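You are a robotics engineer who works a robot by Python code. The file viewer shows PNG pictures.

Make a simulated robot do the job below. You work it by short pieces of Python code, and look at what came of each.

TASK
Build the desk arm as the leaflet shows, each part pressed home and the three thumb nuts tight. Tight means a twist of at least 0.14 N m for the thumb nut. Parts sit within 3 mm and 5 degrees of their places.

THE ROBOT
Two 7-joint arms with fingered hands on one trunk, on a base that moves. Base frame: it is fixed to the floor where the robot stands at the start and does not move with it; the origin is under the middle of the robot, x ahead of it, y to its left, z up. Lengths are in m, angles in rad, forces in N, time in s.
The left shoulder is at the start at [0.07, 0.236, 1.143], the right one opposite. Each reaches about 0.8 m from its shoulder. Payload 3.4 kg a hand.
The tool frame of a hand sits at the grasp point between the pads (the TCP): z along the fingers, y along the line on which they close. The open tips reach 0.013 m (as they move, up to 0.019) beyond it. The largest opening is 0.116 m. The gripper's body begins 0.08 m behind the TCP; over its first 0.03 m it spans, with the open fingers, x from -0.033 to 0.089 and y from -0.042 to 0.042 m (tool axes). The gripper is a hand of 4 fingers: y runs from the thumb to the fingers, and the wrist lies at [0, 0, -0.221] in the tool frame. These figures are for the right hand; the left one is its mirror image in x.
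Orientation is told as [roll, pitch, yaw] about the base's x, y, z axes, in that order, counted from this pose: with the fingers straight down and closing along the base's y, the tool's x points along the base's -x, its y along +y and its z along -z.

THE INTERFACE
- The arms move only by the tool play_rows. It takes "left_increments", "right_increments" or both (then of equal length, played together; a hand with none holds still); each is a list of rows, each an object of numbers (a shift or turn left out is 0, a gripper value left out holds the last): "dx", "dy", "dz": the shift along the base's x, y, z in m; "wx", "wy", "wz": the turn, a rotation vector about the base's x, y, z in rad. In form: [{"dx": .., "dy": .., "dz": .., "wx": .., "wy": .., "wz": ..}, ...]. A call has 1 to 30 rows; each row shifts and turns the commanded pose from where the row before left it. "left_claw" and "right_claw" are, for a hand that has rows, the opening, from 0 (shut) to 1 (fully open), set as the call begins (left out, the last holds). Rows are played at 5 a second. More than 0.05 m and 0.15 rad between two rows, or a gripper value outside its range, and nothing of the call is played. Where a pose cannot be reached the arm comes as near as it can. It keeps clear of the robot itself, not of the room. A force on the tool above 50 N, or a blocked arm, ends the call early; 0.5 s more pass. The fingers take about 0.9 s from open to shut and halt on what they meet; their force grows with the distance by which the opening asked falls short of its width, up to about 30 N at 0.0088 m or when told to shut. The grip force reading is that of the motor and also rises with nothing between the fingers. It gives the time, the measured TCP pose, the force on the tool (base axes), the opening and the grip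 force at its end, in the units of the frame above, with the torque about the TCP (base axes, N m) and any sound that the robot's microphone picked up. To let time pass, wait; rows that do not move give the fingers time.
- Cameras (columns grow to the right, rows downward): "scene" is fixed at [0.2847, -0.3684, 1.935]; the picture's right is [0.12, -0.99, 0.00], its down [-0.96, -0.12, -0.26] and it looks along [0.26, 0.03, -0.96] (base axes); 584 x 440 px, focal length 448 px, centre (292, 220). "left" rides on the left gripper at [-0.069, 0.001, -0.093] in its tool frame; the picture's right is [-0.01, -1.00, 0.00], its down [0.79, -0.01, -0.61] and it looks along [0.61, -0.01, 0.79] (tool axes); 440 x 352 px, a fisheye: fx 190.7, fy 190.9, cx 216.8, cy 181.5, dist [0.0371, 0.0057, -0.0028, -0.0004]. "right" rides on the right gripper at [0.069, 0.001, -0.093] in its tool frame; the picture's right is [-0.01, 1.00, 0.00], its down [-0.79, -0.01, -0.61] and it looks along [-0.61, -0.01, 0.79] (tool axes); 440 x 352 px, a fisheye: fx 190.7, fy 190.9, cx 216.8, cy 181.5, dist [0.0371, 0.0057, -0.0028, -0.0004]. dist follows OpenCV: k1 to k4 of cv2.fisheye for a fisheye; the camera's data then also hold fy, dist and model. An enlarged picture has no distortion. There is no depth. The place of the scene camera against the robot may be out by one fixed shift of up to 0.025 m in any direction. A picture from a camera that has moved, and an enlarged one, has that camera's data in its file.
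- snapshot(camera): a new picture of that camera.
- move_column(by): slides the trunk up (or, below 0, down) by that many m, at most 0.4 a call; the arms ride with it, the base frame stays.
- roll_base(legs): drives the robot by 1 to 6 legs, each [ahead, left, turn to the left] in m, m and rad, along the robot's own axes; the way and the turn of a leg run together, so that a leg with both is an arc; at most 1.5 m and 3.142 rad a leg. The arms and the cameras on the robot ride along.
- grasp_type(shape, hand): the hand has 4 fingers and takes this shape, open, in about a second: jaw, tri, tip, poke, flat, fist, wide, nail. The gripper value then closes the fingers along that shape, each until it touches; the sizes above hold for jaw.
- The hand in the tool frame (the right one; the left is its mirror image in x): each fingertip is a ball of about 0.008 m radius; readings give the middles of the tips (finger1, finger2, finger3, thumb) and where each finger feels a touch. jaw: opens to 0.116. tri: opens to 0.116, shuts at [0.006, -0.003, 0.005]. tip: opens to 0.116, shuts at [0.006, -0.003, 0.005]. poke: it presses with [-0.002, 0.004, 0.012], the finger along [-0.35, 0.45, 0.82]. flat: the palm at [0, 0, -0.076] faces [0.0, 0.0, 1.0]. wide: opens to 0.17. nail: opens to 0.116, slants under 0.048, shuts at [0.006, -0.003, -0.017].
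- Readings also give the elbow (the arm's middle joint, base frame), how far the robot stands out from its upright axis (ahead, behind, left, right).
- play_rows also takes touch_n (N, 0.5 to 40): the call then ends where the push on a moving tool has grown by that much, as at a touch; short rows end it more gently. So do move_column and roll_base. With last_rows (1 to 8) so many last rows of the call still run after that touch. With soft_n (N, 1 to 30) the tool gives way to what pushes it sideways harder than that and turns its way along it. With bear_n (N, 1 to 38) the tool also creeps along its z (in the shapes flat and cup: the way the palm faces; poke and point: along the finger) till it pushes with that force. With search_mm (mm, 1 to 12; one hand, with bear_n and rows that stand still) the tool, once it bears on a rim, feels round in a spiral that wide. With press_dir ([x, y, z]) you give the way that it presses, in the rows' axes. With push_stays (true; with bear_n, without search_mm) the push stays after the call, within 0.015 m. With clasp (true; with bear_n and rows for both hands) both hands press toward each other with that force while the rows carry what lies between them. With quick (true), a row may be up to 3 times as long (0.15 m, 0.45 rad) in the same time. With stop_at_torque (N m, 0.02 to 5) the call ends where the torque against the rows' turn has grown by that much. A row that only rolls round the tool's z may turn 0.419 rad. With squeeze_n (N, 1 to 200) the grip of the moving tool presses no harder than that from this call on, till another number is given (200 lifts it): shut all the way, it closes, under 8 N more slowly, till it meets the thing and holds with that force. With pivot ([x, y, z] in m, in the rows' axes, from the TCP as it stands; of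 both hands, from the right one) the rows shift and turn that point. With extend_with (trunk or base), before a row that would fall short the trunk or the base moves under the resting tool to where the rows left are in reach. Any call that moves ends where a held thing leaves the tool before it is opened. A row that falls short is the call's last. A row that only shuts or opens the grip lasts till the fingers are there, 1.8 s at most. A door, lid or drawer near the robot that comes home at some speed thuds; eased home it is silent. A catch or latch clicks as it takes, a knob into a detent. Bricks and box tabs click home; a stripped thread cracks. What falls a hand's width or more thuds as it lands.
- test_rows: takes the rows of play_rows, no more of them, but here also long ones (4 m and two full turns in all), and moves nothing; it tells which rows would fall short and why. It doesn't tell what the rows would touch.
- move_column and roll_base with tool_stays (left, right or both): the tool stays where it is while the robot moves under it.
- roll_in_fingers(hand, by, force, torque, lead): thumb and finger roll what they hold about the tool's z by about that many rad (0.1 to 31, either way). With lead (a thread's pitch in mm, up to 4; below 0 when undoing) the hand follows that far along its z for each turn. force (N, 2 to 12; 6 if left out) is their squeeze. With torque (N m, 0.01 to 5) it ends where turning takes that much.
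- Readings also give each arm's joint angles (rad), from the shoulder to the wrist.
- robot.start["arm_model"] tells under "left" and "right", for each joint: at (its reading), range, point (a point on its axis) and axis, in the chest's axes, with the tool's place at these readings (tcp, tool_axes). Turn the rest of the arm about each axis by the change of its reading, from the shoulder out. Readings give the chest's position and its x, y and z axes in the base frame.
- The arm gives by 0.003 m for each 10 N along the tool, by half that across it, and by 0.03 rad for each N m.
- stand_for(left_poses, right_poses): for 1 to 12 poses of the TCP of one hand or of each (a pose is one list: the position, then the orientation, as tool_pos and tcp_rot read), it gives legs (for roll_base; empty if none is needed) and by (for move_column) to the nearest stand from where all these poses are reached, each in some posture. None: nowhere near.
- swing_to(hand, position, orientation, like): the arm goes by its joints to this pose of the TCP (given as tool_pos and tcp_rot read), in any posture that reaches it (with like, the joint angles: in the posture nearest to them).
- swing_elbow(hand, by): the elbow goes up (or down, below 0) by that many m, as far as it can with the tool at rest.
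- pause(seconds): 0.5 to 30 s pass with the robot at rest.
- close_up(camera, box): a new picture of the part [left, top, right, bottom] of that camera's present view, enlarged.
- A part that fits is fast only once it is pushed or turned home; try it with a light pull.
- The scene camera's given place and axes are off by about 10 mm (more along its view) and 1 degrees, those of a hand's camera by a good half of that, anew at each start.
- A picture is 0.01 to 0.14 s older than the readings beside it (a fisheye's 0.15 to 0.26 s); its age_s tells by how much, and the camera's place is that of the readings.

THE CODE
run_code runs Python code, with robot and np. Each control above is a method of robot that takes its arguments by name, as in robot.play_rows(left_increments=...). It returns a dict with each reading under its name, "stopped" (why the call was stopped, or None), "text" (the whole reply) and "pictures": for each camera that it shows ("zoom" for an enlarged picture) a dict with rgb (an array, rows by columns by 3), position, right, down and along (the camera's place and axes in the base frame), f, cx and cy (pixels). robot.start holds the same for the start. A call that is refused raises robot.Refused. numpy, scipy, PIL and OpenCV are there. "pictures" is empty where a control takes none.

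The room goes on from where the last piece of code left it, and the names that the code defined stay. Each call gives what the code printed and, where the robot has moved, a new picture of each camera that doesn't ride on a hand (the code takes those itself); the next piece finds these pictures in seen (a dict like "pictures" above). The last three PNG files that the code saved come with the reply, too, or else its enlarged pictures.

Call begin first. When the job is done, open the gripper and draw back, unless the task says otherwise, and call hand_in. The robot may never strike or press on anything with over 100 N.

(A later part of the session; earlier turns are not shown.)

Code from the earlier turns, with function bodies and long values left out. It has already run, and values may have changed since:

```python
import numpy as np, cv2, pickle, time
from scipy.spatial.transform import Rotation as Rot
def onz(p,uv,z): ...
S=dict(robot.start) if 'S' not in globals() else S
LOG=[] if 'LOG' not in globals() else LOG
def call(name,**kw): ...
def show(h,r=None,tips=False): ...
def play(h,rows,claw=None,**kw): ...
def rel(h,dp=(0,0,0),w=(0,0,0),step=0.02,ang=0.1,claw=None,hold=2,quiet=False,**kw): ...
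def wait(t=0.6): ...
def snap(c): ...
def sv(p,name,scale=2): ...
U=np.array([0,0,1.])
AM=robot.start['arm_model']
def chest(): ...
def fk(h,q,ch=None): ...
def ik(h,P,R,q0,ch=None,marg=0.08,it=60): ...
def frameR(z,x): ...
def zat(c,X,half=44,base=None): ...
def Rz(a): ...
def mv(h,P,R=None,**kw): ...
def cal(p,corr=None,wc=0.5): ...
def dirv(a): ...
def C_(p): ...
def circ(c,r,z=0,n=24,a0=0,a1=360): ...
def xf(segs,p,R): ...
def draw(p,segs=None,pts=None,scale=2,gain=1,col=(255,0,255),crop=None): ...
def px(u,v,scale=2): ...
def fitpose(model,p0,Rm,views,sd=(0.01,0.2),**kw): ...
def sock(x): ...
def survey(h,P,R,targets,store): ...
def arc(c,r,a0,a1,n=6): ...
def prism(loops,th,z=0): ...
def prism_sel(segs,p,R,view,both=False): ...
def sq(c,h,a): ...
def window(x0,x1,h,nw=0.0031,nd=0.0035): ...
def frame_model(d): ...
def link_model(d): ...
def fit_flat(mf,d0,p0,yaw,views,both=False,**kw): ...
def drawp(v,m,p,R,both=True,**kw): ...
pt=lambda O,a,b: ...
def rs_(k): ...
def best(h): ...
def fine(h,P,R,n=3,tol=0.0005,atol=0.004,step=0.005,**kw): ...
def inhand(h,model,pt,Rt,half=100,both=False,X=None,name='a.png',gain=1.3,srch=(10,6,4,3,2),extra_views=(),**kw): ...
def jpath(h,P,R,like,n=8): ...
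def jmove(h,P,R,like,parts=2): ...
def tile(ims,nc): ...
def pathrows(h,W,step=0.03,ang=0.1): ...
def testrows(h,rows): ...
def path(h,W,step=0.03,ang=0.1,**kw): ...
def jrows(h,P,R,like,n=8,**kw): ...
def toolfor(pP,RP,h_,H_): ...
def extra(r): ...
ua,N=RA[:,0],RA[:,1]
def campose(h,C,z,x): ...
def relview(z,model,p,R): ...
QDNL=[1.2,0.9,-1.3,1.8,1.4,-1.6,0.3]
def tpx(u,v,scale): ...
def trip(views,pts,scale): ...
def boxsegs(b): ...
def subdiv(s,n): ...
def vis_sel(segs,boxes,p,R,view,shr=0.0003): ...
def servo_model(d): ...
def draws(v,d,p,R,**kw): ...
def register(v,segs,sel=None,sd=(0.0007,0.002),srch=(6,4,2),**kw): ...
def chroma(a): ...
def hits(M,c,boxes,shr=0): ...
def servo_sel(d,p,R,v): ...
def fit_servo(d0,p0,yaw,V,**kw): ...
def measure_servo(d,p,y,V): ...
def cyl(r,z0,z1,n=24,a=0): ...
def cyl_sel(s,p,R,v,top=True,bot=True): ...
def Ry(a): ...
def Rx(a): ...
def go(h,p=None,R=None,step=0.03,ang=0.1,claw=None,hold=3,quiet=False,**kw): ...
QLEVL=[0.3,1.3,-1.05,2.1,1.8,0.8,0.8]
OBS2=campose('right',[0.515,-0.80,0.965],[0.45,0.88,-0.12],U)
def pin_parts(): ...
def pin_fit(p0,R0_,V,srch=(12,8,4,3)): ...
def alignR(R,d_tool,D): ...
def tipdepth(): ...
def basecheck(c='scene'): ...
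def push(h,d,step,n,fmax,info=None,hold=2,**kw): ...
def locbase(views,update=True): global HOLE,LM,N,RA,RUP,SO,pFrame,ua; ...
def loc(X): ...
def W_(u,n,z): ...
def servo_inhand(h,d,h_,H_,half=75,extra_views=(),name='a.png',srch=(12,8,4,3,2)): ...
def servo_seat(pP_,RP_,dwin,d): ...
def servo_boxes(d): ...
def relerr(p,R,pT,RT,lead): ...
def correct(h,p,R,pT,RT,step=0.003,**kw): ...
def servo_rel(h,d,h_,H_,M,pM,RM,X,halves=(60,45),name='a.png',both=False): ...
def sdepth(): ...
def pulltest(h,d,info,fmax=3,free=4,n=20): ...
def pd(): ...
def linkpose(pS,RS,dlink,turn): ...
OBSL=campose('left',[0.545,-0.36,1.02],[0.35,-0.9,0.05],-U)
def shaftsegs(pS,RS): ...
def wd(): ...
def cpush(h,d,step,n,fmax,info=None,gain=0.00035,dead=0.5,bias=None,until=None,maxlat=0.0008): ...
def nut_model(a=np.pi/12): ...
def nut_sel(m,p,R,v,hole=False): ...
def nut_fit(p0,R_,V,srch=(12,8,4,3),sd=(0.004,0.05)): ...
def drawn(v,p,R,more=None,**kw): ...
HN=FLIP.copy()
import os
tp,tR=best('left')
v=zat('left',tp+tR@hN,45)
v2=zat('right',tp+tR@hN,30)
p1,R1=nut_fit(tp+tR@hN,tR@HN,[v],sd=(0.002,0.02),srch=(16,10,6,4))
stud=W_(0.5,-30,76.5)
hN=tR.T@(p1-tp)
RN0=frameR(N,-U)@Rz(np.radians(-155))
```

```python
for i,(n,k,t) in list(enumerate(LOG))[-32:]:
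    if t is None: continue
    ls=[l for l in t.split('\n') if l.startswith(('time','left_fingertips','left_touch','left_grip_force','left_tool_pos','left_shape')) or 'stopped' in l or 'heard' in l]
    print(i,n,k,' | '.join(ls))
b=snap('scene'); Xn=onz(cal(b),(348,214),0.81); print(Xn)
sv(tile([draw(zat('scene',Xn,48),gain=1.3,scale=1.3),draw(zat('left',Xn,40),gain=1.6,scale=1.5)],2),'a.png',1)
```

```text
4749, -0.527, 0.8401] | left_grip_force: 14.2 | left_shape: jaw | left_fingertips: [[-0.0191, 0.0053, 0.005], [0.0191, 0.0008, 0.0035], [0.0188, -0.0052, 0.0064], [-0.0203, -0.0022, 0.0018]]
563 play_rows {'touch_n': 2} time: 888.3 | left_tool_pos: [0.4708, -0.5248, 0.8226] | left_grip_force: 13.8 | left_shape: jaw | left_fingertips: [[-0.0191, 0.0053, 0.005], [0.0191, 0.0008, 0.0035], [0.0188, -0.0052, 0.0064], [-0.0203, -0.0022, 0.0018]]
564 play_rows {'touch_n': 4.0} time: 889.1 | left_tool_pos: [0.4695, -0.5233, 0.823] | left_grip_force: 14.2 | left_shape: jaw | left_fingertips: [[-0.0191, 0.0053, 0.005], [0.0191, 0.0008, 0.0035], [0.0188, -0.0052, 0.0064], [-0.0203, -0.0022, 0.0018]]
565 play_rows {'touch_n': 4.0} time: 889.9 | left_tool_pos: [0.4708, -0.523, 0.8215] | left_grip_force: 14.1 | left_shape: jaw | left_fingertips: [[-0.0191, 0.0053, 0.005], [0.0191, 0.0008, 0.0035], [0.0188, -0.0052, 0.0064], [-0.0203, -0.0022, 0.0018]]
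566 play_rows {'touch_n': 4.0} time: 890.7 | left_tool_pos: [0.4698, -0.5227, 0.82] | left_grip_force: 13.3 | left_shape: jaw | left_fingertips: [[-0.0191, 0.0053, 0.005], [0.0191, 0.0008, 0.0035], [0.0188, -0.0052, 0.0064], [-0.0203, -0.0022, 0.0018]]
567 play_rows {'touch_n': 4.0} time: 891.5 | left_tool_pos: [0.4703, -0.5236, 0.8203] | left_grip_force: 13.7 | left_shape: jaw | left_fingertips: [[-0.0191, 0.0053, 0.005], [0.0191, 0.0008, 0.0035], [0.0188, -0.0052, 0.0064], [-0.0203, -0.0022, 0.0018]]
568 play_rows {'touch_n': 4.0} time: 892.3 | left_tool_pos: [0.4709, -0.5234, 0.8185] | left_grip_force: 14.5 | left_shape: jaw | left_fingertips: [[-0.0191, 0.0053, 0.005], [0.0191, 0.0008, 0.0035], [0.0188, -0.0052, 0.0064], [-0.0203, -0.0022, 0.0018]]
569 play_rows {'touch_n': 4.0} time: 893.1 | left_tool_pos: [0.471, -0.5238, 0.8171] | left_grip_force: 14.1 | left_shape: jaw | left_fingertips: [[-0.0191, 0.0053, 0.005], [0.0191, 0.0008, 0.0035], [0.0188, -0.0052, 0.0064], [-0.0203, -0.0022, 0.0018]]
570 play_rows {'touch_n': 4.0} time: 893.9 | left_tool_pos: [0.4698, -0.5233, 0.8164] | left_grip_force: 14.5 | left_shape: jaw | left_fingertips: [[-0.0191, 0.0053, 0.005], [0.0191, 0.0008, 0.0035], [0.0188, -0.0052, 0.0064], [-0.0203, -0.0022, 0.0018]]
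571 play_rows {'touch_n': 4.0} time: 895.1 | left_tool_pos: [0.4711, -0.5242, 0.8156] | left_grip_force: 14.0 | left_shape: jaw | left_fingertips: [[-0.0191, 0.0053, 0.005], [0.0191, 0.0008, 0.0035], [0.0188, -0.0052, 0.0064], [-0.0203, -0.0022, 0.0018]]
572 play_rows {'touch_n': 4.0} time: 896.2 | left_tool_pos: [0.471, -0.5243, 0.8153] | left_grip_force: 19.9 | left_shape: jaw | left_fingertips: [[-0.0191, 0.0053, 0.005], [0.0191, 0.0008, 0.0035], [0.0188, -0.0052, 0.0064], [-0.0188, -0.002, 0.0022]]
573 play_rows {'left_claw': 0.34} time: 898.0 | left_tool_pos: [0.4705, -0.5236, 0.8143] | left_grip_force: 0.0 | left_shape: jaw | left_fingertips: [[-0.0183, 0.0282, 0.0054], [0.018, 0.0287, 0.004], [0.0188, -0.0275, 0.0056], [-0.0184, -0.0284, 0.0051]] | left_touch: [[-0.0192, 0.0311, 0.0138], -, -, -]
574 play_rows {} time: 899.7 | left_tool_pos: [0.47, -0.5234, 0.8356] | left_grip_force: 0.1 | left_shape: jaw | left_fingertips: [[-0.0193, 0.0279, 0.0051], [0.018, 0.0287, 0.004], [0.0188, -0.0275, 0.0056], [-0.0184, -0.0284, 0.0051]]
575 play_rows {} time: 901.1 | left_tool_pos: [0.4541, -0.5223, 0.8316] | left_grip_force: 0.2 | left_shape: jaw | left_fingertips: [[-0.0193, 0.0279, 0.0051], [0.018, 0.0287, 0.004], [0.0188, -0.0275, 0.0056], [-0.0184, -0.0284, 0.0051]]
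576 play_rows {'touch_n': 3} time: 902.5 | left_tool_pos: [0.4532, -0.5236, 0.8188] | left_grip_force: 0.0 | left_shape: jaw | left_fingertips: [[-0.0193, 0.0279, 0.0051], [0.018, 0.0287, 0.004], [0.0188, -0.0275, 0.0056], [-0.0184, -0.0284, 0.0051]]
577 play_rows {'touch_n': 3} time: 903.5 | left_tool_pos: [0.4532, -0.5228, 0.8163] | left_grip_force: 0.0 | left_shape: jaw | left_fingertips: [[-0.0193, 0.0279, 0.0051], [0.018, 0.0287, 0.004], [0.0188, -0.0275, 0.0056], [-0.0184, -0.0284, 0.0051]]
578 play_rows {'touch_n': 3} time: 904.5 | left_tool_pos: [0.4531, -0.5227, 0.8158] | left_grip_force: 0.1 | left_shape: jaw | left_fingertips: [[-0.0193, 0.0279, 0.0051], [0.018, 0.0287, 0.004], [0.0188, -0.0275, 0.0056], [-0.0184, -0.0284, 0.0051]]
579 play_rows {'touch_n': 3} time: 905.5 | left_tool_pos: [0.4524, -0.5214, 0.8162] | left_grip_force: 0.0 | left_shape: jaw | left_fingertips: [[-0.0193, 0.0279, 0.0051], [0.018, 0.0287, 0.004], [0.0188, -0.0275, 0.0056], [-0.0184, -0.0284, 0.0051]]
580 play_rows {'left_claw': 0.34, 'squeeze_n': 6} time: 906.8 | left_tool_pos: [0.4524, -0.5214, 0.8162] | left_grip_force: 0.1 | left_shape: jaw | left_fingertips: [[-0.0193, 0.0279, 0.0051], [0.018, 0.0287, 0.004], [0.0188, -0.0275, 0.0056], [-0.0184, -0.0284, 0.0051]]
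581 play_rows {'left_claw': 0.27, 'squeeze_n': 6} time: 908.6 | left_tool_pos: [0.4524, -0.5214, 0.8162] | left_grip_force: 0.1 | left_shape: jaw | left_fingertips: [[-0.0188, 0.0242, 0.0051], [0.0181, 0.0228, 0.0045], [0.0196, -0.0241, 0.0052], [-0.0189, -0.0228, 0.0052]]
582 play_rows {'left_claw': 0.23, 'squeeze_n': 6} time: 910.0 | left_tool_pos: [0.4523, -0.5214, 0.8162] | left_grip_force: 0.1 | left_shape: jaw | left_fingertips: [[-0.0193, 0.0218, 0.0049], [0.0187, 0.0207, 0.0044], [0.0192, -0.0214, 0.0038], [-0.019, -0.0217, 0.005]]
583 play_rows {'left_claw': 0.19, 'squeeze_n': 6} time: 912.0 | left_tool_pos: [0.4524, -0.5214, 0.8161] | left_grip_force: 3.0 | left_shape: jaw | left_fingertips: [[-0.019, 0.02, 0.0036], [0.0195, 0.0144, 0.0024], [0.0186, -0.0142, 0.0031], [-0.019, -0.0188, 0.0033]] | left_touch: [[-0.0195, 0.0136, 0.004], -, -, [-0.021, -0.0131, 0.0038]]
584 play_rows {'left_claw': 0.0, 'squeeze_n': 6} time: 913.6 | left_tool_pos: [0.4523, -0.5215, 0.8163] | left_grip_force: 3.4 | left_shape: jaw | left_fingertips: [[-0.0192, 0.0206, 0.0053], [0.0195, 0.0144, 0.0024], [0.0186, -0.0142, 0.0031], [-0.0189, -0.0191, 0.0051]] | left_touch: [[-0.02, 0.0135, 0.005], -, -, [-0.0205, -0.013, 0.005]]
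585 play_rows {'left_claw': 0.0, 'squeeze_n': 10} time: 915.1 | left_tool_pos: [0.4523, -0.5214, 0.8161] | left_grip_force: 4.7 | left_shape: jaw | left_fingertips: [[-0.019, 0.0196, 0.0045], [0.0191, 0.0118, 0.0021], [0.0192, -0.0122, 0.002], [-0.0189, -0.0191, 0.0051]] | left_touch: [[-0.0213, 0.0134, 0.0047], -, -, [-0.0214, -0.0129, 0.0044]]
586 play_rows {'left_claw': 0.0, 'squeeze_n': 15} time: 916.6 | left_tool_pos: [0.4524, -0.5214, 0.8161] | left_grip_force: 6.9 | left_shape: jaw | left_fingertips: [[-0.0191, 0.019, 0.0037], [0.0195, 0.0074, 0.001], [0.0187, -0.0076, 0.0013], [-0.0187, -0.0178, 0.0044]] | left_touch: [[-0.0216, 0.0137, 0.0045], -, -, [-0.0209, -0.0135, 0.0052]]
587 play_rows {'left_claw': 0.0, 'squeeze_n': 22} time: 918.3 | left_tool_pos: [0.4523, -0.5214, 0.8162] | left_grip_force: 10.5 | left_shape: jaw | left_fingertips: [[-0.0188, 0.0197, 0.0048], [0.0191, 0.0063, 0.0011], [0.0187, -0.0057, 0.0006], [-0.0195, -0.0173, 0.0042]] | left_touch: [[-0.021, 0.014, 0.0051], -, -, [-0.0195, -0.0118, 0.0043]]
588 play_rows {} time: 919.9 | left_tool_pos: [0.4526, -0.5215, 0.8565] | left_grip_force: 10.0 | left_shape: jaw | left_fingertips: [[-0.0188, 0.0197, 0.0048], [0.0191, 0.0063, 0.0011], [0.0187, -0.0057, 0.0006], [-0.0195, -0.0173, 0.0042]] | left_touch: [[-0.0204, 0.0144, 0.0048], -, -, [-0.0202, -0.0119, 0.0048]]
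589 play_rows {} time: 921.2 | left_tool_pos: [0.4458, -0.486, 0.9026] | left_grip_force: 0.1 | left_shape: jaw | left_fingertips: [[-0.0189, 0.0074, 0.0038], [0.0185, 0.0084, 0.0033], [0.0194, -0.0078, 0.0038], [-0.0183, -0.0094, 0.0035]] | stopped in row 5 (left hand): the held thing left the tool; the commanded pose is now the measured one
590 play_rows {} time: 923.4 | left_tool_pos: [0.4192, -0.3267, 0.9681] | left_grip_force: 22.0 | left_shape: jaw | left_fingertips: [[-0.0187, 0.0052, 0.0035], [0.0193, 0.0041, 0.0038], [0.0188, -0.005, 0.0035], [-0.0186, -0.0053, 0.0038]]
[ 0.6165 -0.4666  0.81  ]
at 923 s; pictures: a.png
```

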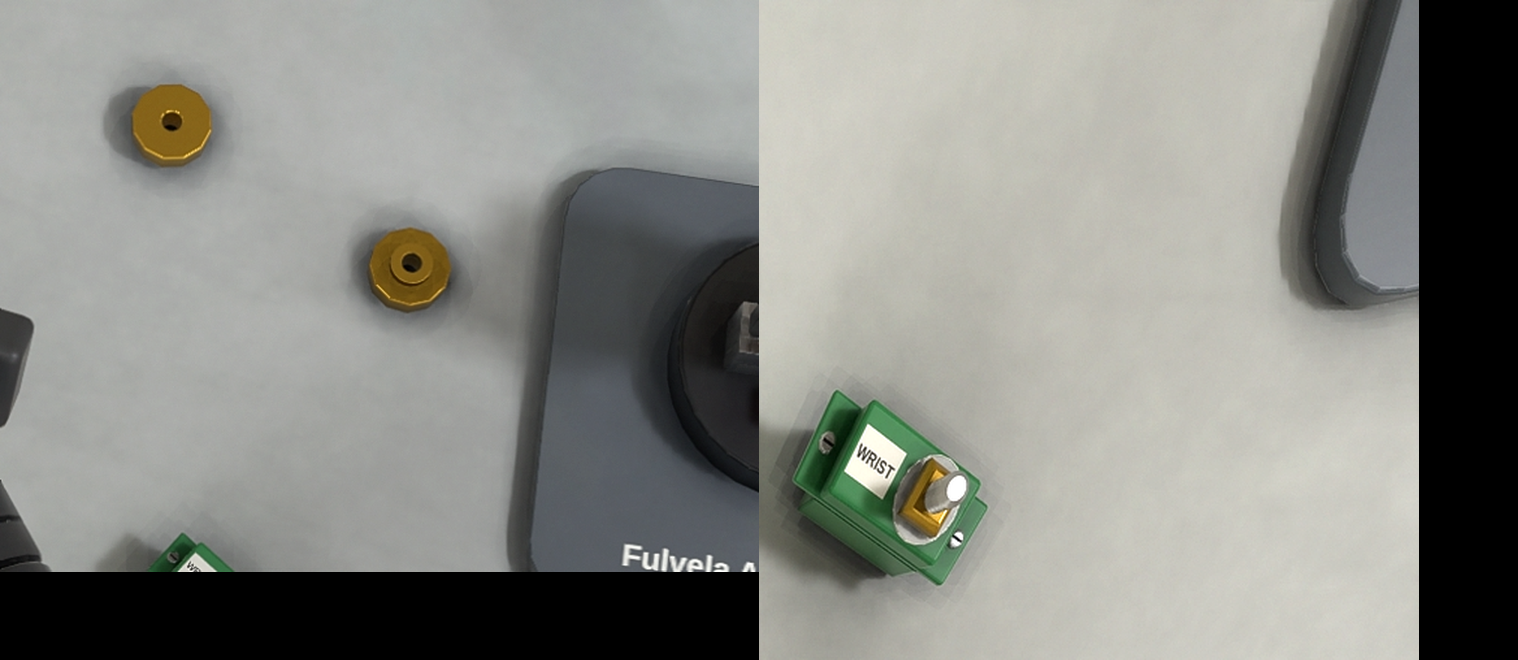

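```python
for i,(n,k,t) in list(enumerate(LOG))[548:564]:
    if t is None: continue
    ls=[l for l in t.split('\n') if l.startswith(('time','left_fingertips','left_touch','left_grip_force','left_tool_pos','left_shape','left_mean')) or 'stopped' in l or 'heard' in l]
    print(i,n,k,' | '.join(ls).replace('left_',''))
print()
for i,(n,k,t) in enumerate(LOG):
    if n=='grasp_type':
        for n,k,t in LOG[i:i+3]:
            ls=[l for l in t.split('\n') if any(a in l.split(':')[0] for a in ('fingertips','shape','width'))]
            print(i,n,k,' | '.join(ls))
print(sorted(os.listdir('/workdir/runs'))[-10:], sorted(os.listdir('/workdir/pics'))[-30:])
```

```text
548 play_rows {} time: 862.0 | tool_pos: [0.4391, -0.4979, 0.8872] | mean force: [-0.31, -0.32, 0.0] | grip_force: 0.0 | shape: jaw | fingertips: [[-0.0188, 0.0664, 0.0053], [0.019, 0.066, 0.0042], [0.0188, -0.0653, 0.0048], [-0.0182, -0.0659, 0.0051]]
549 pause {'seconds': 0.6} time: 862.6 | tool_pos: [0.4392, -0.4979, 0.8871] | mean force: [0.24, -0.06, -0.24] | grip_force: 0.0 | shape: jaw | fingertips: [[-0.0188, 0.0664, 0.0053], [0.019, 0.066, 0.0042], [0.0188, -0.0653, 0.0048], [-0.0182, -0.0659, 0.0051]]
550 play_rows {} time: 866.6 | tool_pos: [0.4586, -0.461, 0.9096] | mean force: [-0.29, 0.05, -0.27] | grip_force: 0.1 | shape: jaw | fingertips: [[-0.0188, 0.0664, 0.0053], [0.019, 0.066, 0.0042], [0.0188, -0.0653, 0.0048], [-0.0182, -0.0659, 0.0051]]
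551 pause {'seconds': 0.6} time: 867.2 | tool_pos: [0.4597, -0.4592, 0.9106] | mean force: [0.07, -0.15, -0.12] | grip_force: 0.1 | shape: jaw | fingertips: [[-0.0188, 0.0664, 0.0053], [0.019, 0.066, 0.0042], [0.0188, -0.0653, 0.0048], [-0.0182, -0.0659, 0.0051]]
552 play_rows {} time: 870.5 | tool_pos: [0.4811, -0.4303, 0.9082] | mean force: [-0.22, 0.44, 0.34] | grip_force: 0.0 | shape: jaw | fingertips: [[-0.0188, 0.0664, 0.0053], [0.019, 0.066, 0.0042], [0.0188, -0.0653, 0.0048], [-0.0182, -0.0659, 0.0051]]
553 pause {'seconds': 0.6} time: 871.1 | tool_pos: [0.4811, -0.4304, 0.9082] | mean force: [0.47, -0.02, 0.02] | grip_force: 0.1 | shape: jaw | fingertips: [[-0.0188, 0.0664, 0.0053], [0.019, 0.066, 0.0042], [0.0188, -0.0653, 0.0048], [-0.0182, -0.0659, 0.0051]]
554 play_rows {'left_claw': 0.34} time: 873.1 | tool_pos: [0.4735, -0.5266, 0.8955] | mean force: [0.23, -0.11, -0.02] | grip_force: 0.0 | shape: jaw | fingertips: [[-0.019, 0.0261, 0.0037], [0.0193, 0.0268, 0.0052], [0.0193, -0.0268, 0.0051], [-0.018, -0.0273, 0.0043]]
555 play_rows {'touch_n': 3} time: 876.3 | tool_pos: [0.4733, -0.5265, 0.834] | mean force: [0.16, 0.01, -0.29] | grip_force: 0.1 | shape: jaw | fingertips: [[-0.0191, 0.027, 0.0043], [0.0181, 0.0286, 0.0048], [0.0194, -0.0282, 0.005], [-0.0178, -0.0281, 0.0047]]
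556 play_rows {'touch_n': 3} time: 877.9 | tool_pos: [0.4748, -0.529, 0.8199] | mean force: [-0.46, 0.12, 0.01] | grip_force: 0.0 | shape: jaw | fingertips: [[-0.0191, 0.027, 0.0043], [0.0181, 0.0286, 0.0048], [0.0194, -0.0282, 0.005], [-0.0178, -0.0281, 0.0047]]
557 play_rows {'touch_n': 3} time: 878.9 | tool_pos: [0.4745, -0.5277, 0.8155] | mean force: [-0.09, -0.14, -0.05] | grip_force: 0.1 | shape: jaw | fingertips: [[-0.0191, 0.027, 0.0043], [0.0181, 0.0286, 0.0048], [0.0194, -0.0282, 0.005], [-0.0178, -0.0281, 0.0047]]
558 play_rows {'touch_n': 3} time: 879.9 | tool_pos: [0.4742, -0.5276, 0.816] | mean force: [-0.32, 0.06, 0.24] | grip_force: 0.1 | shape: jaw | fingertips: [[-0.0191, 0.027, 0.0043], [0.0181, 0.0286, 0.0048], [0.0194, -0.0282, 0.005], [-0.0178, -0.0281, 0.0047]]
559 play_rows {'touch_n': 3} time: 880.9 | tool_pos: [0.4758, -0.5278, 0.8156] | mean force: [-0.33, 0.1, 0.05] | grip_force: 0.0 | shape: jaw | fingertips: [[-0.0191, 0.027, 0.0043], [0.0181, 0.0286, 0.0048], [0.0194, -0.0282, 0.005], [-0.0178, -0.0281, 0.0047]]
560 play_rows {'left_claw': 0.0, 'squeeze_n': 20} time: 883.5 | tool_pos: [0.4759, -0.5277, 0.8155] | mean force: [0.03, 0.1, 0.14] | grip_force: 0.0 | shape: jaw | fingertips: [[-0.0194, 0.0076, 0.0009], [0.0191, 0.0049, 0.0048], [0.0192, -0.006, 0.004], [-0.0196, -0.0087, 0.0016]]
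561 play_rows {} time: 885.7 | tool_pos: [0.4749, -0.527, 0.8402] | mean force: [0.15, 0.09, -0.22] | grip_force: 13.8 | shape: jaw | fingertips: [[-0.0186, 0.0042, 0.0035], [0.0194, 0.0018, 0.0043], [0.0198, -0.0039, 0.0047], [-0.0203, -0.0015, 0.0021]] | touch: [[-0.013, 0.002, 0.0042], -, -, [-0.0138, 0.0003, 0.0025]]
562 pause {'seconds': 1.0} time: 886.7 | tool_pos: [0.4749, -0.527, 0.8401] | mean force: [0.23, -0.08, -0.31] | grip_force: 14.2 | shape: jaw | fingertips: [[-0.0191, 0.0053, 0.005], [0.0191, 0.0008, 0.0035], [0.0188, -0.0052, 0.0064], [-0.0203, -0.0022, 0.0018]]
563 play_rows {'touch_n': 2} time: 888.3 | tool_pos: [0.4708, -0.5248, 0.8226] | mean force: [0.24, -0.05, -0.37] | grip_force: 13.8 | shape: jaw | fingertips: [[-0.0191, 0.0053, 0.005], [0.0191, 0.0008, 0.0035], [0.0188, -0.0052, 0.0064], [-0.0203, -0.0022, 0.0018]]

0 grasp_type {'shape': 'jaw', 'hand': 'right'} left_gripper_width: 0.1157 | left_shape: jaw | left_fingertips: [[-0.0193, 0.0662, 0.0051], [0.0193, 0.0662, 0.0047], [0.0194, -0.0654, 0.0042], [-0.0188, -0.0662, 0.0047]] | right_gripper_width: 0.1152 | right_shape: jaw | right_fingertips: [[0.0187, 0.0629, 0.0057], [-0.0189, 0.0619, 0.0074], [-0.0188, -0.062, 0.0072], [0.0189, -0.0619, 0.0061]]
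0 play_rows {'right_claw': 1.0, 'squeeze_n': 200} left_gripper_width: 0.1157 | left_shape: jaw | left_fingertips: [[-0.0193, 0.0662, 0.0051], [0.0193, 0.0662, 0.0047], [0.0194, -0.0654, 0.0042], [-0.0188, -0.0662, 0.0047]] | right_gripper_width: 0.1152 | right_shape: jaw | right_fingertips: [[0.0195, 0.0659, 0.0051], [-0.019, 0.0657, 0.0045], [-0.0193, -0.0666, 0.0049], [0.0195, -0.066, 0.0045]]
0 roll_base {'legs': [[0.06, -0.46, 0], [0, 0, -0.155]]} left_gripper_width: 0.1157 | left_shape: jaw | left_fingertips: [[-0.0193, 0.0662, 0.0051], [0.0193, 0.0662, 0.0047], [0.0194, -0.0654, 0.0042], [-0.0188, -0.0662, 0.0047]] | right_gripper_width: 0.1152 | right_shape: jaw | right_fingertips: [[0.0195, 0.0659, 0.0051], [-0.019, 0.0657, 0.0045], [-0.0193, -0.0666, 0.0049], [0.0195, -0.066, 0.0045]]
['start0'] []
at 923 s; pictures: none, as the robot has not moved
```

```python
k=0
for i,(n,kw,t) in enumerate(LOG):
    for l in (t or '').split('\n'):
        if '_touch' in l.split(':')[0] and l.count('-,')+l.count('-]')<2 and k<6: print(i,l); k+=1
ims=[]
for shp in ('tip','nail'):
    r=call('grasp_type',shape=shp,hand='left')
    for c in (0.31,0.22,0.0):
        r=play('left',[{}]*5,c,squeeze_n=8); print(shp,c,S['left_gripper_width'],S['left_grip_force'],S['left_fingertips'])
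        tp,tR=best('left'); ims.append(draw(zat('left',tp+tR@[0,0,-0.005],100),gain=1.8,scale=1.2))
sv(tile(ims,3),'a.png',1)
r=call('grasp_type',shape='jaw',hand='left')
```

```text
160 right_touch: [[0.0187, 0.0278, 0.0047], [-0.0196, 0.0257, 0.0053], [-0.0192, -0.0251, 0.0043], [0.0188, -0.0254, 0.0043]]
161 right_touch: [[0.019, 0.0266, 0.0053], [-0.0186, 0.0266, 0.005], [-0.0182, -0.0251, 0.0046], [0.0191, -0.0258, 0.004]]
162 right_touch: [[0.0197, 0.0276, 0.0052], [-0.0195, 0.0256, 0.0048], [-0.0188, -0.0254, 0.0041], [0.0193, -0.0249, 0.0043]]
163 right_touch: [[0.0186, 0.0266, 0.0048], [-0.0184, 0.026, 0.0046], [-0.0183, -0.0256, 0.0037], [0.0183, -0.0251, 0.0036]]
164 right_touch: [[0.0192, 0.0274, 0.0042], [-0.0186, 0.0262, 0.0047], [-0.0188, -0.0263, 0.0043], [0.0183, -0.0258, 0.0043]]
165 right_touch: [[0.0188, 0.0256, 0.0036], [-0.0189, 0.0264, 0.0037], [-0.019, -0.0259, 0.0038], [0.0189, -0.0247, 0.0036]]
tip 0.31 0.0368 0.1 [[-0.0192, 0.0254, 0.0051], [0.0193, 0.0265, 0.0035], [0.0189, -0.0263, 0.0051], [-0.0187, -0.0264, 0.0043]]
tip 0.22 0.026 0.0 [[-0.0191, 0.0211, 0.0038], [0.0184, 0.0202, 0.0044], [0.0189, -0.0209, 0.0048], [-0.0183, -0.0206, 0.0042]]
tip 0.0 0.0 8.1 [[-0.0192, 0.0067, 0.0044], [0.0192, 0.0067, 0.0043], [0.0197, -0.0049, 0.0033], [-0.0182, -0.0043, 0.0043]]
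nail 0.31 0.0365 0.1 [[-0.0195, 0.0249, -0.0173], [0.0188, 0.0254, -0.0173], [0.0188, -0.025, -0.0169], [-0.0193, -0.0256, -0.0159]]
nail 0.22 0.0252 0.1 [[-0.0192, 0.021, -0.0162], [0.0188, 0.0207, -0.0178], [0.0195, -0.0205, -0.0173], [-0.0192, -0.0214, -0.0166]]
nail 0.0 0.0 8.2 [[-0.0196, 0.0056, -0.018], [0.0189, 0.0064, -0.0187], [0.0189, -0.0067, -0.0173], [-0.0187, -0.0046, -0.0178]]
at 938 s; pictures: scene, a.png
```

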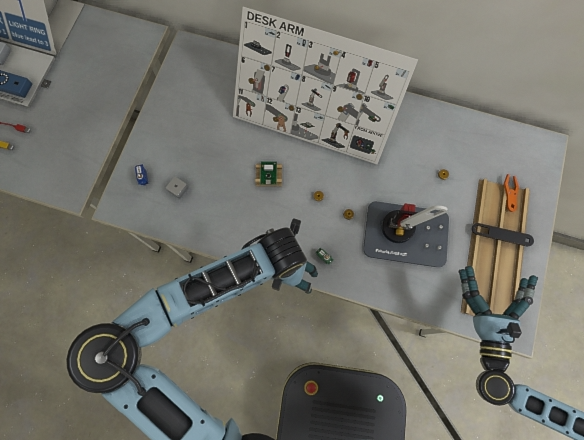

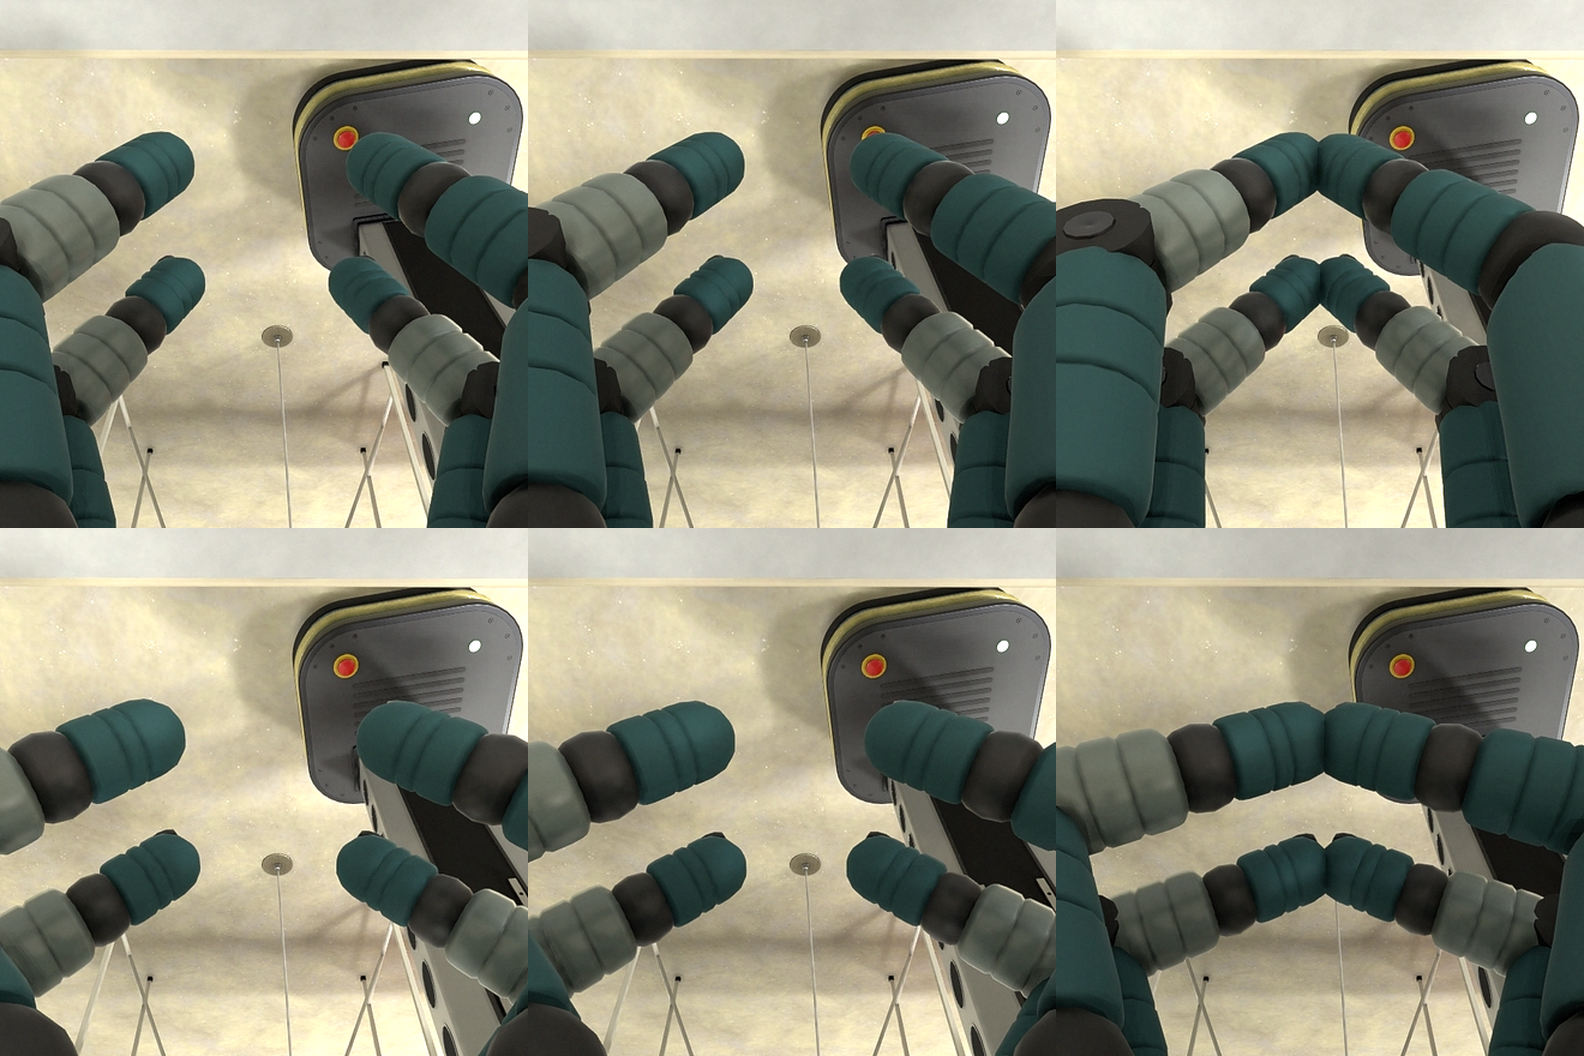

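```python
print({k:v for k,v in S.items() if any(a in k for a in('stands','robot x','trunk','chest'))})
q=cal(snap('scene')); print('edge',onz(q,(92,219),0.801),onz(q,(532,357),0.801))
c,C=chest()
n1=np.array([0.6556,-0.386,0.815]); n2=np.array([0.6165,-0.4666,0.815])
for dx,dy in((0,0),(0.04,0),(0.07,0),(0.10,0),(0.07,0.1)):
    for nm,P in(('n1',n1),('n2',n2)):
        q,e=ik('left',P,frameR(-U,-dirv(-10)),[1.6,0.29,-2.11,1.57,1.59,-1.03,2.67],(c+[dx,dy,0],C)); print(dx,dy,nm,q.round(2),round(e,4))
    q,e=ik('left',stud-N*0.02,RN0,[0.35,0.15,-1.19,1.64,1.98,1.19,2.65],(c+[dx,dy,0],C)); print('      stud',q.round(2),round(e,4))
```

```text
{'trunk travel left (down, up)': [-0.706, 0.234], 'robot x, y, heading': [0.0009, -0.5557, -0.027], 'stands out': [0.507, 0.263, 0.54, 0.536], 'chest position': [0.0042, -0.5597, 1.1982], 'chest axes': [[0.9997, -0.0245, -0.0019], [0.0245, 0.9997, 0.0], [0.0019, 0.0, 1.0]]}
edge [0.5286 0.1932 0.801 ] [ 0.314  -0.9363  0.801 ]
0 0 n1 [ 1.39  0.15 -1.99  0.46  1.91 -1.19  1.69] 0.023
0 0 n2 [ 1.32 -0.13 -1.96  0.2   1.87 -1.26  1.73] 0.0006
      stud [ 0.39  0.14 -1.18  1.53  1.98  1.13  2.72] 0.0
0.04 0 n1 [ 1.42  0.22 -2.    0.65  1.86 -1.18  1.8 ] 0.0001
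0.04 0 n2 [ 1.47  0.19 -2.03  0.91  1.79 -1.14  2.09] 0.0
      stud [ 0.32  0.18 -1.22  1.64  1.94  1.2   2.69] 0.0
0.07 0 n1 [ 1.49  0.37 -2.05  0.98  1.81 -1.11  1.97] 0.0001
0.07 0 n2 [ 1.52  0.28 -2.06  1.15  1.74 -1.1   2.23] 0.0001
      stud [ 0.27  0.2  -1.26  1.71  1.9   1.25  2.67] 0.0
0.1 0 n1 [ 1.55  0.47 -2.09  1.2   1.75 -1.07  2.09] 0.0
0.1 0 n2 [ 1.56  0.35 -2.09  1.33  1.7  -1.06  2.35] 0.0
      stud [ 0.22  0.22 -1.3   1.76  1.85  1.3   2.66] 0.0
0.07 0.1 n1 [ 1.44  0.09 -2.01  0.76  1.81 -1.17  2.05] 0.0
0.07 0.1 n2 [ 1.44 -0.04 -2.    0.82  1.77 -1.17  2.25] 0.0001
      stud [ 0.34 -0.16 -1.31  1.32  1.85  1.29  2.72] 0.0
at 938 s; pictures: none, as the robot has not moved
```

```python
r=call('roll_base',legs=[[0.08,0,0]]); print(S['robot x, y, heading'],extra(r))
Rg=frameR(-U,-dirv(-10))
r=mv('left',n1+[0,0,0.05],Rg,claw=0.25); print(S['left_joint angles'])
v=zat('left',n1,45); vs=zat('scene',n1,48)
m=nut_model(); res=[]
for a in (0,10,20):
    p1,R1=nut_fit(n1-[0,0,0.0005],Rz(np.radians(a)),[v],sd=(0.004,0.2),srch=(20,12,8,4,3)); print(p1,np.degrees(Rot.from_matrix(R1).as_rotvec()).round(1))
sv(drawn(v,p1,R1,gain=1.8),'a.png',1)
```

```text
[0.081, -0.5602, -0.031] []
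left at [0.6553, -0.3839, 0.8632] err [ 0.3 -2.1  1.8] [-0.2  0.2 -0.1] F [0.91, 0.18, -0.05] w 0.0283
[1.614, 0.485, -2.04, 1.19, 1.778, -1.169, 2.054]
efit n=87/252 med|r|=1.22px inl=0.39
[ 0.6549 -0.3852  0.8112] [ -0.9 -17.8  -3.3]
efit n=83/252 med|r|=0.67px inl=0.59
[ 0.6543 -0.3851  0.8097] [ -2.9 -17.    9.8]
efit n=86/252 med|r|=1.23px inl=0.45
[ 0.655  -0.3851  0.8116] [ -6.3 -17.2  19.7]
at 942 s; pictures: scene, a.png
```

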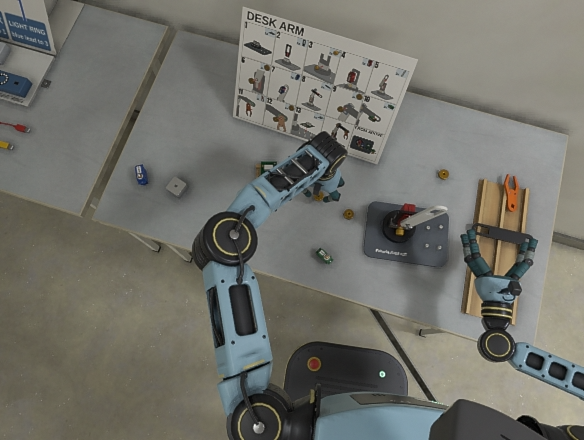

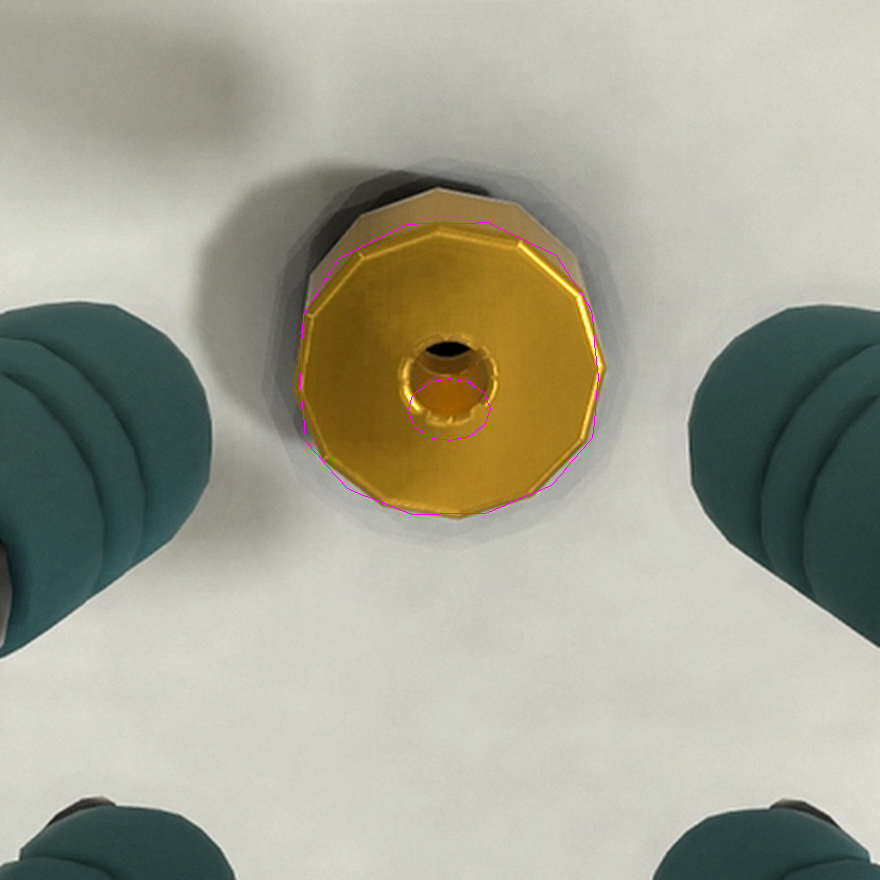

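```python
n1=onz(C_(v),px(448,377),0.8145); print(n1)
r=go('left',n1+[0,0,0.012],Rg,step=0.01,claw=0.16,touch_n=3)
r=go('left',[n1[0],n1[1],0.8175],Rg,step=0.004,touch_n=3)
def tt(h): return f"w={S[h+'_gripper_width']} g={S[h+'_grip_force']} F={S.get(h+'_mean force')} tips={(np.array(S[h+'_fingertips'])*1000).round(1).tolist()} touch={S.get(h+'_touch')}"
fine('left',np.array([n1[0],n1[1],0.8153]),Rg,n=2,touch_n=3)
tp,tR=best('left'); print(tp,tR.T@(n1-tp)*1000)
v=zat('left',n1,45); sv(draw(v,circ(n1,0.0036,n1[2]),pts=[tp],gain=1.8),'a.png',1)
print(tt('left'))
```

```text
[ 0.6593 -0.3857  0.8145]
left at [0.658, -0.3848, 0.8266] err [ 1.3 -0.9 -0.1] [-0.2  0.2 -0.1] F [0.24, -0.09, -0.06] w 0.0183
left at [0.6613, -0.3878, 0.8181] err [-2.   2.1 -0.6] [ 0.3 -0.3  0.4] F [0.12, -0.28, 0.25] w 0.0183
fine err mm [-0.68  0.16 -0.23] deg [-0.41  0.02 -0.1 ] F [0.29, 0.11, 0.18]
[ 0.66   -0.3859  0.8155] [0.6987 0.0166 1.0352]
w=0.0183 g=0.0 F=[0.29, 0.11, 0.18] tips=[[-19.1, 17.4, 4.9], [18.6, 17.1, 5.0], [19.0, -17.3, 4.6], [-18.7, -17.4, 5.1]] touch=None
at 948 s; pictures: scene, a.png
```

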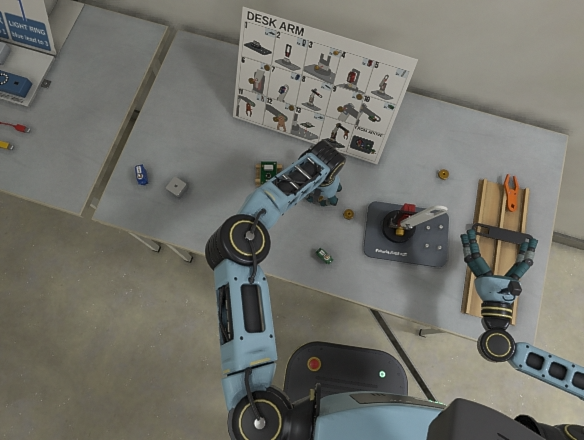

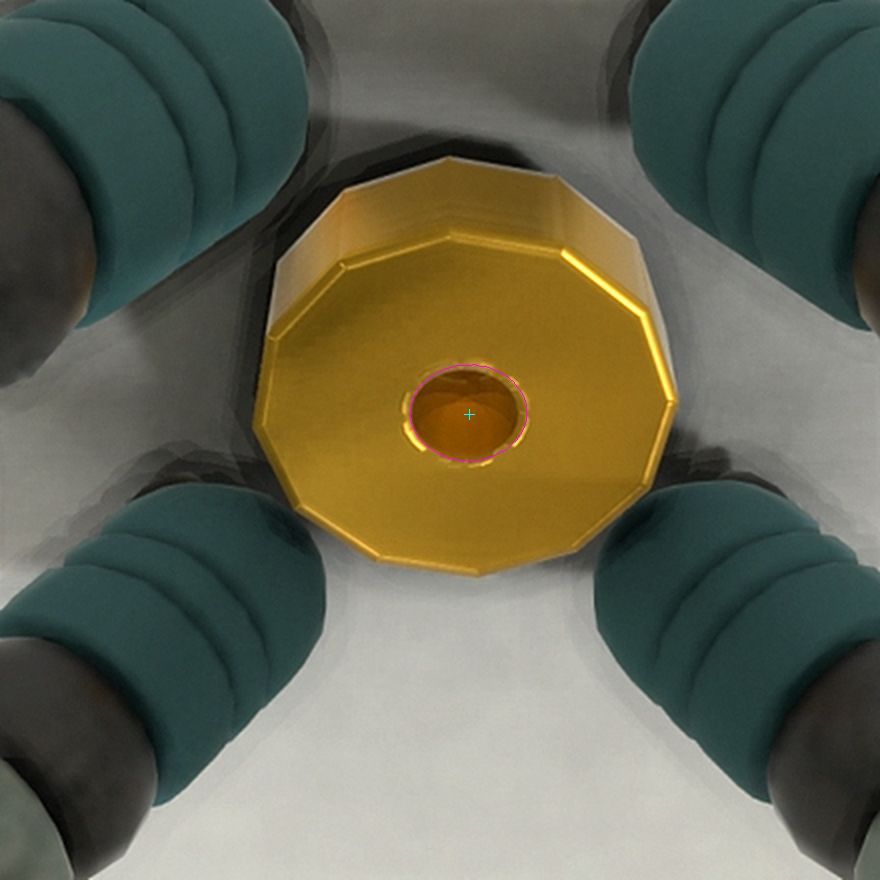

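```python
ims=[]
for c,sqn in ((0.08,6),(0.03,6),(0.0,6),(0.0,12)):
    r=play('left',[{}]*4,c,squeeze_n=sqn); print(c,sqn,tt('left'),extra(r))
    ims.append(draw(zat('left',n1,50),circ(n1,0.0036,n1[2]),gain=1.8,scale=1.5))
sv(tile(ims,2),'a.png',1)
```

```text
0.08 6 w=0.0079 g=0.0 F=[-0.14, -0.22, 0.1] tips=[[-18.9, 13.0, 5.3], [18.5, 12.4, 4.8], [18.7, -13.0, 5.2], [-19.3, -12.1, 5.2]] touch=None []
0.03 6 w=0.0044 g=0.0 F=[-0.34, 0.06, -0.18] tips=[[-18.8, 9.6, 4.9], [20.1, 9.4, 4.9], [19.8, -10.2, 4.2], [-18.9, -10.3, 5.0]] touch=None ['stopped in row 4 (left hand): the held thing left the tool; the commanded pose is now the measured one']
0.0 6 w=0.0001 g=4.7 F=[-0.09, 0.0, -0.07] tips=[[-19.2, 2.4, 4.7], [18.5, 3.1, 3.7], [19.2, -4.2, 4.2], [-18.4, -2.8, 3.8]] touch=[[-0.0131, 0.0018, 0.0035], [0.0135, -0.0004, 0.0032], [0.0131, -0.0008, 0.0042], [-0.014, -0.0013, 0.0043]] []
0.0 12 w=0.0001 g=8.4 F=[-0.18, 0.15, -0.23] tips=[[-19.2, 2.4, 4.7], [18.5, 3.1, 3.7], [18.8, -2.8, 3.7], [-18.4, -2.8, 3.8]] touch=None []
at 954 s; pictures: scene, a.png
```

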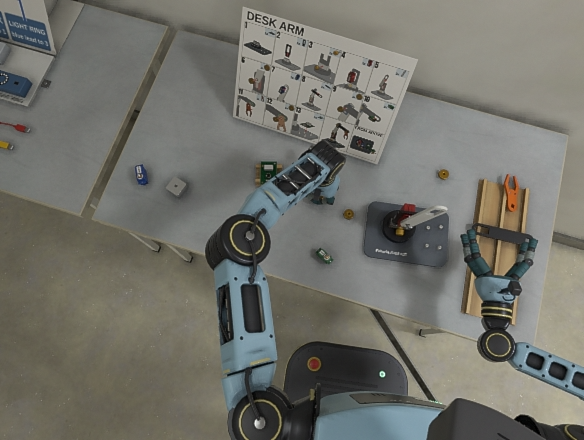

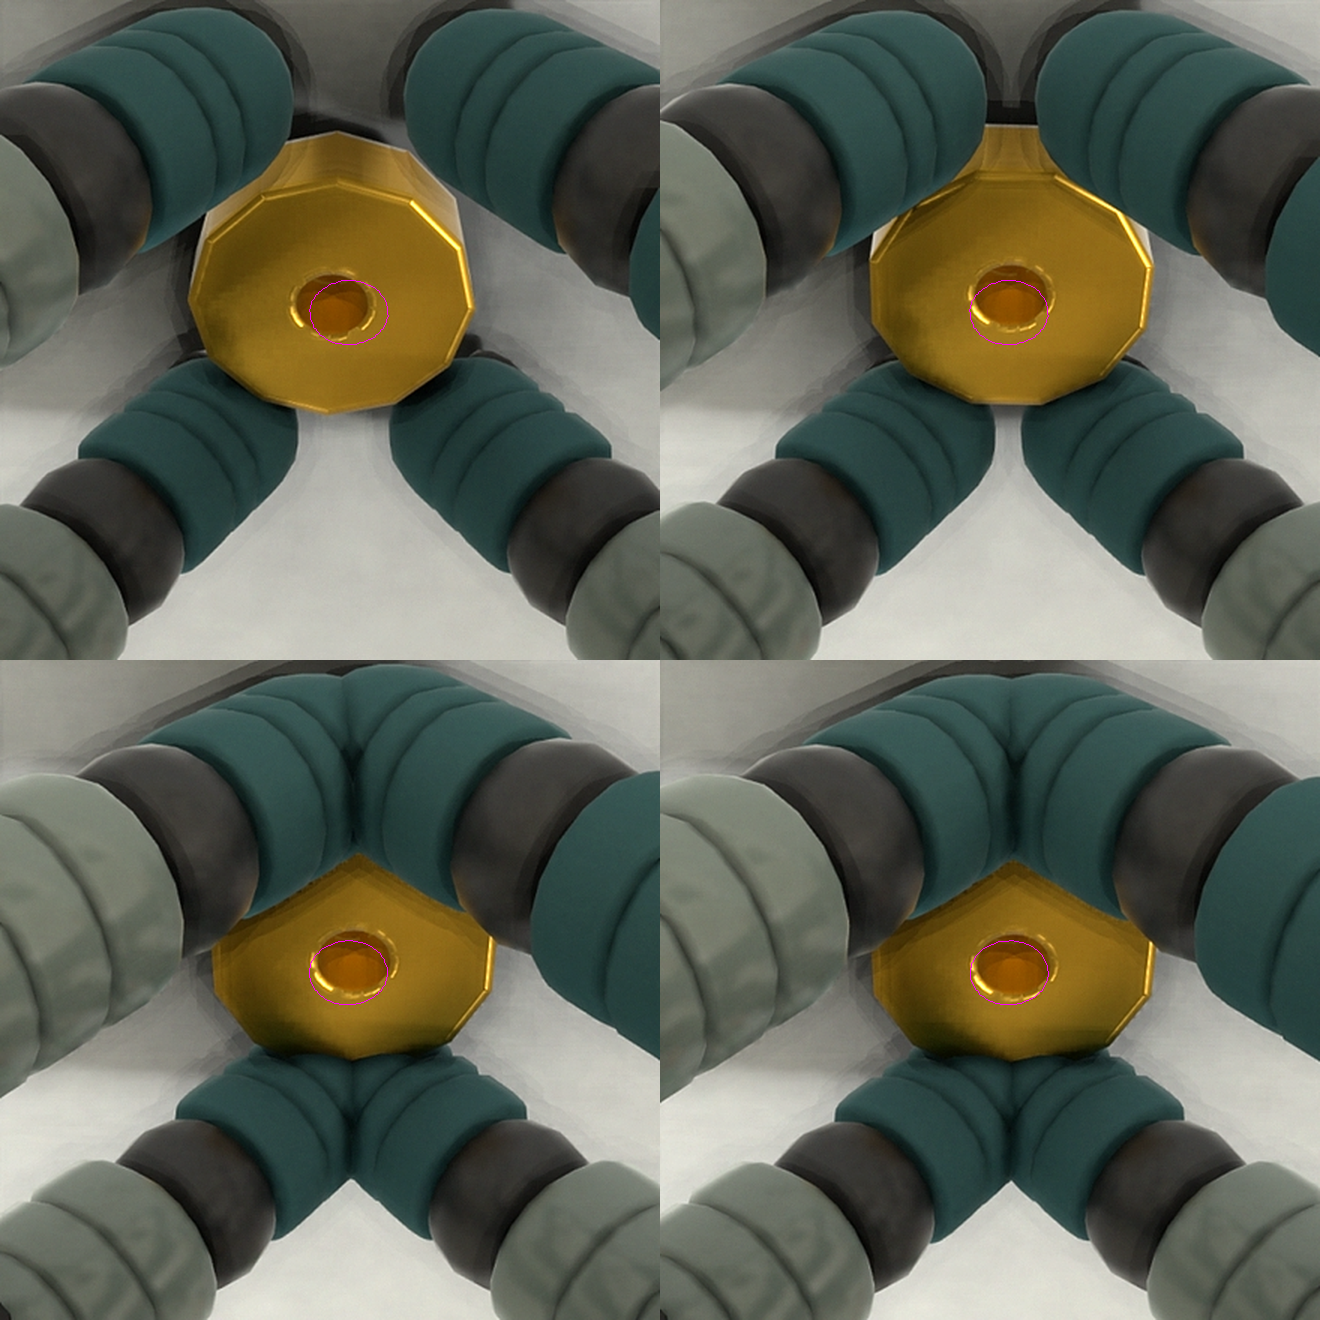

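```python
def nutview(h,half=36,hh=(0,0,0.001)):
    tp,tR=best(h); v=zat(h,tp+tR@np.array(hh),half); q=C_(v)
    return v,draw(v,xf(circ((0,0),0.0036,0),q['tp']+q['tR']@np.array(hh),q['tR']),gain=1.8,scale=1.3)
ims=[nutview('left')[1]]
r=rel('left',(0,0,0.008),step=0.004,quiet=True); print(tt('left'),extra(r)); ims.append(nutview('left')[1])
r=wait(20); print(tt('left'),extra(r)); ims.append(nutview('left')[1])
for i in range(3): r=rel('left',(0,0.012*(-1)**i,0),step=0.012,quiet=True)
r=rel('left',(0,-0.012,0),step=0.012,quiet=True); print(tt('left'),extra(r)); ims.append(nutview('left')[1])
sv(tile(ims,2),'a.png',1)
```

```text
w=0.0001 g=9.3 F=[-0.06, -0.01, -0.36] tips=[[-19.2, 2.4, 4.7], [18.7, 1.9, 2.9], [18.8, -5.2, 4.8], [-18.4, -2.8, 3.8]] touch=[[-0.0127, 0.0004, 0.0043], None, None, [-0.0141, -0.001, 0.0038]] []
w=0.0001 g=9.7 F=[0.04, -0.09, -0.18] tips=[[-19.3, 3.2, 5.2], [18.5, 3.2, 3.9], [19.2, -3.9, 5.3], [-20.7, -3.2, 5.0]] touch=[None, [0.013, 0.0007, 0.0043], [0.0126, -0.0004, 0.0056], None] []
w=0.0001 g=8.8 F=[0.26, -0.15, -0.12] tips=[[-19.4, 2.6, 3.4], [18.7, 1.4, 3.9], [18.8, -4.1, 5.3], [-18.7, -3.4, 4.3]] touch=[[-0.0126, 0.0009, 0.0039], [0.0129, -0.0004, 0.0043], [0.0124, -0.0005, 0.0035], [-0.0139, -0.0012, 0.0037]] []
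at 980 s; pictures: scene, a.png
```

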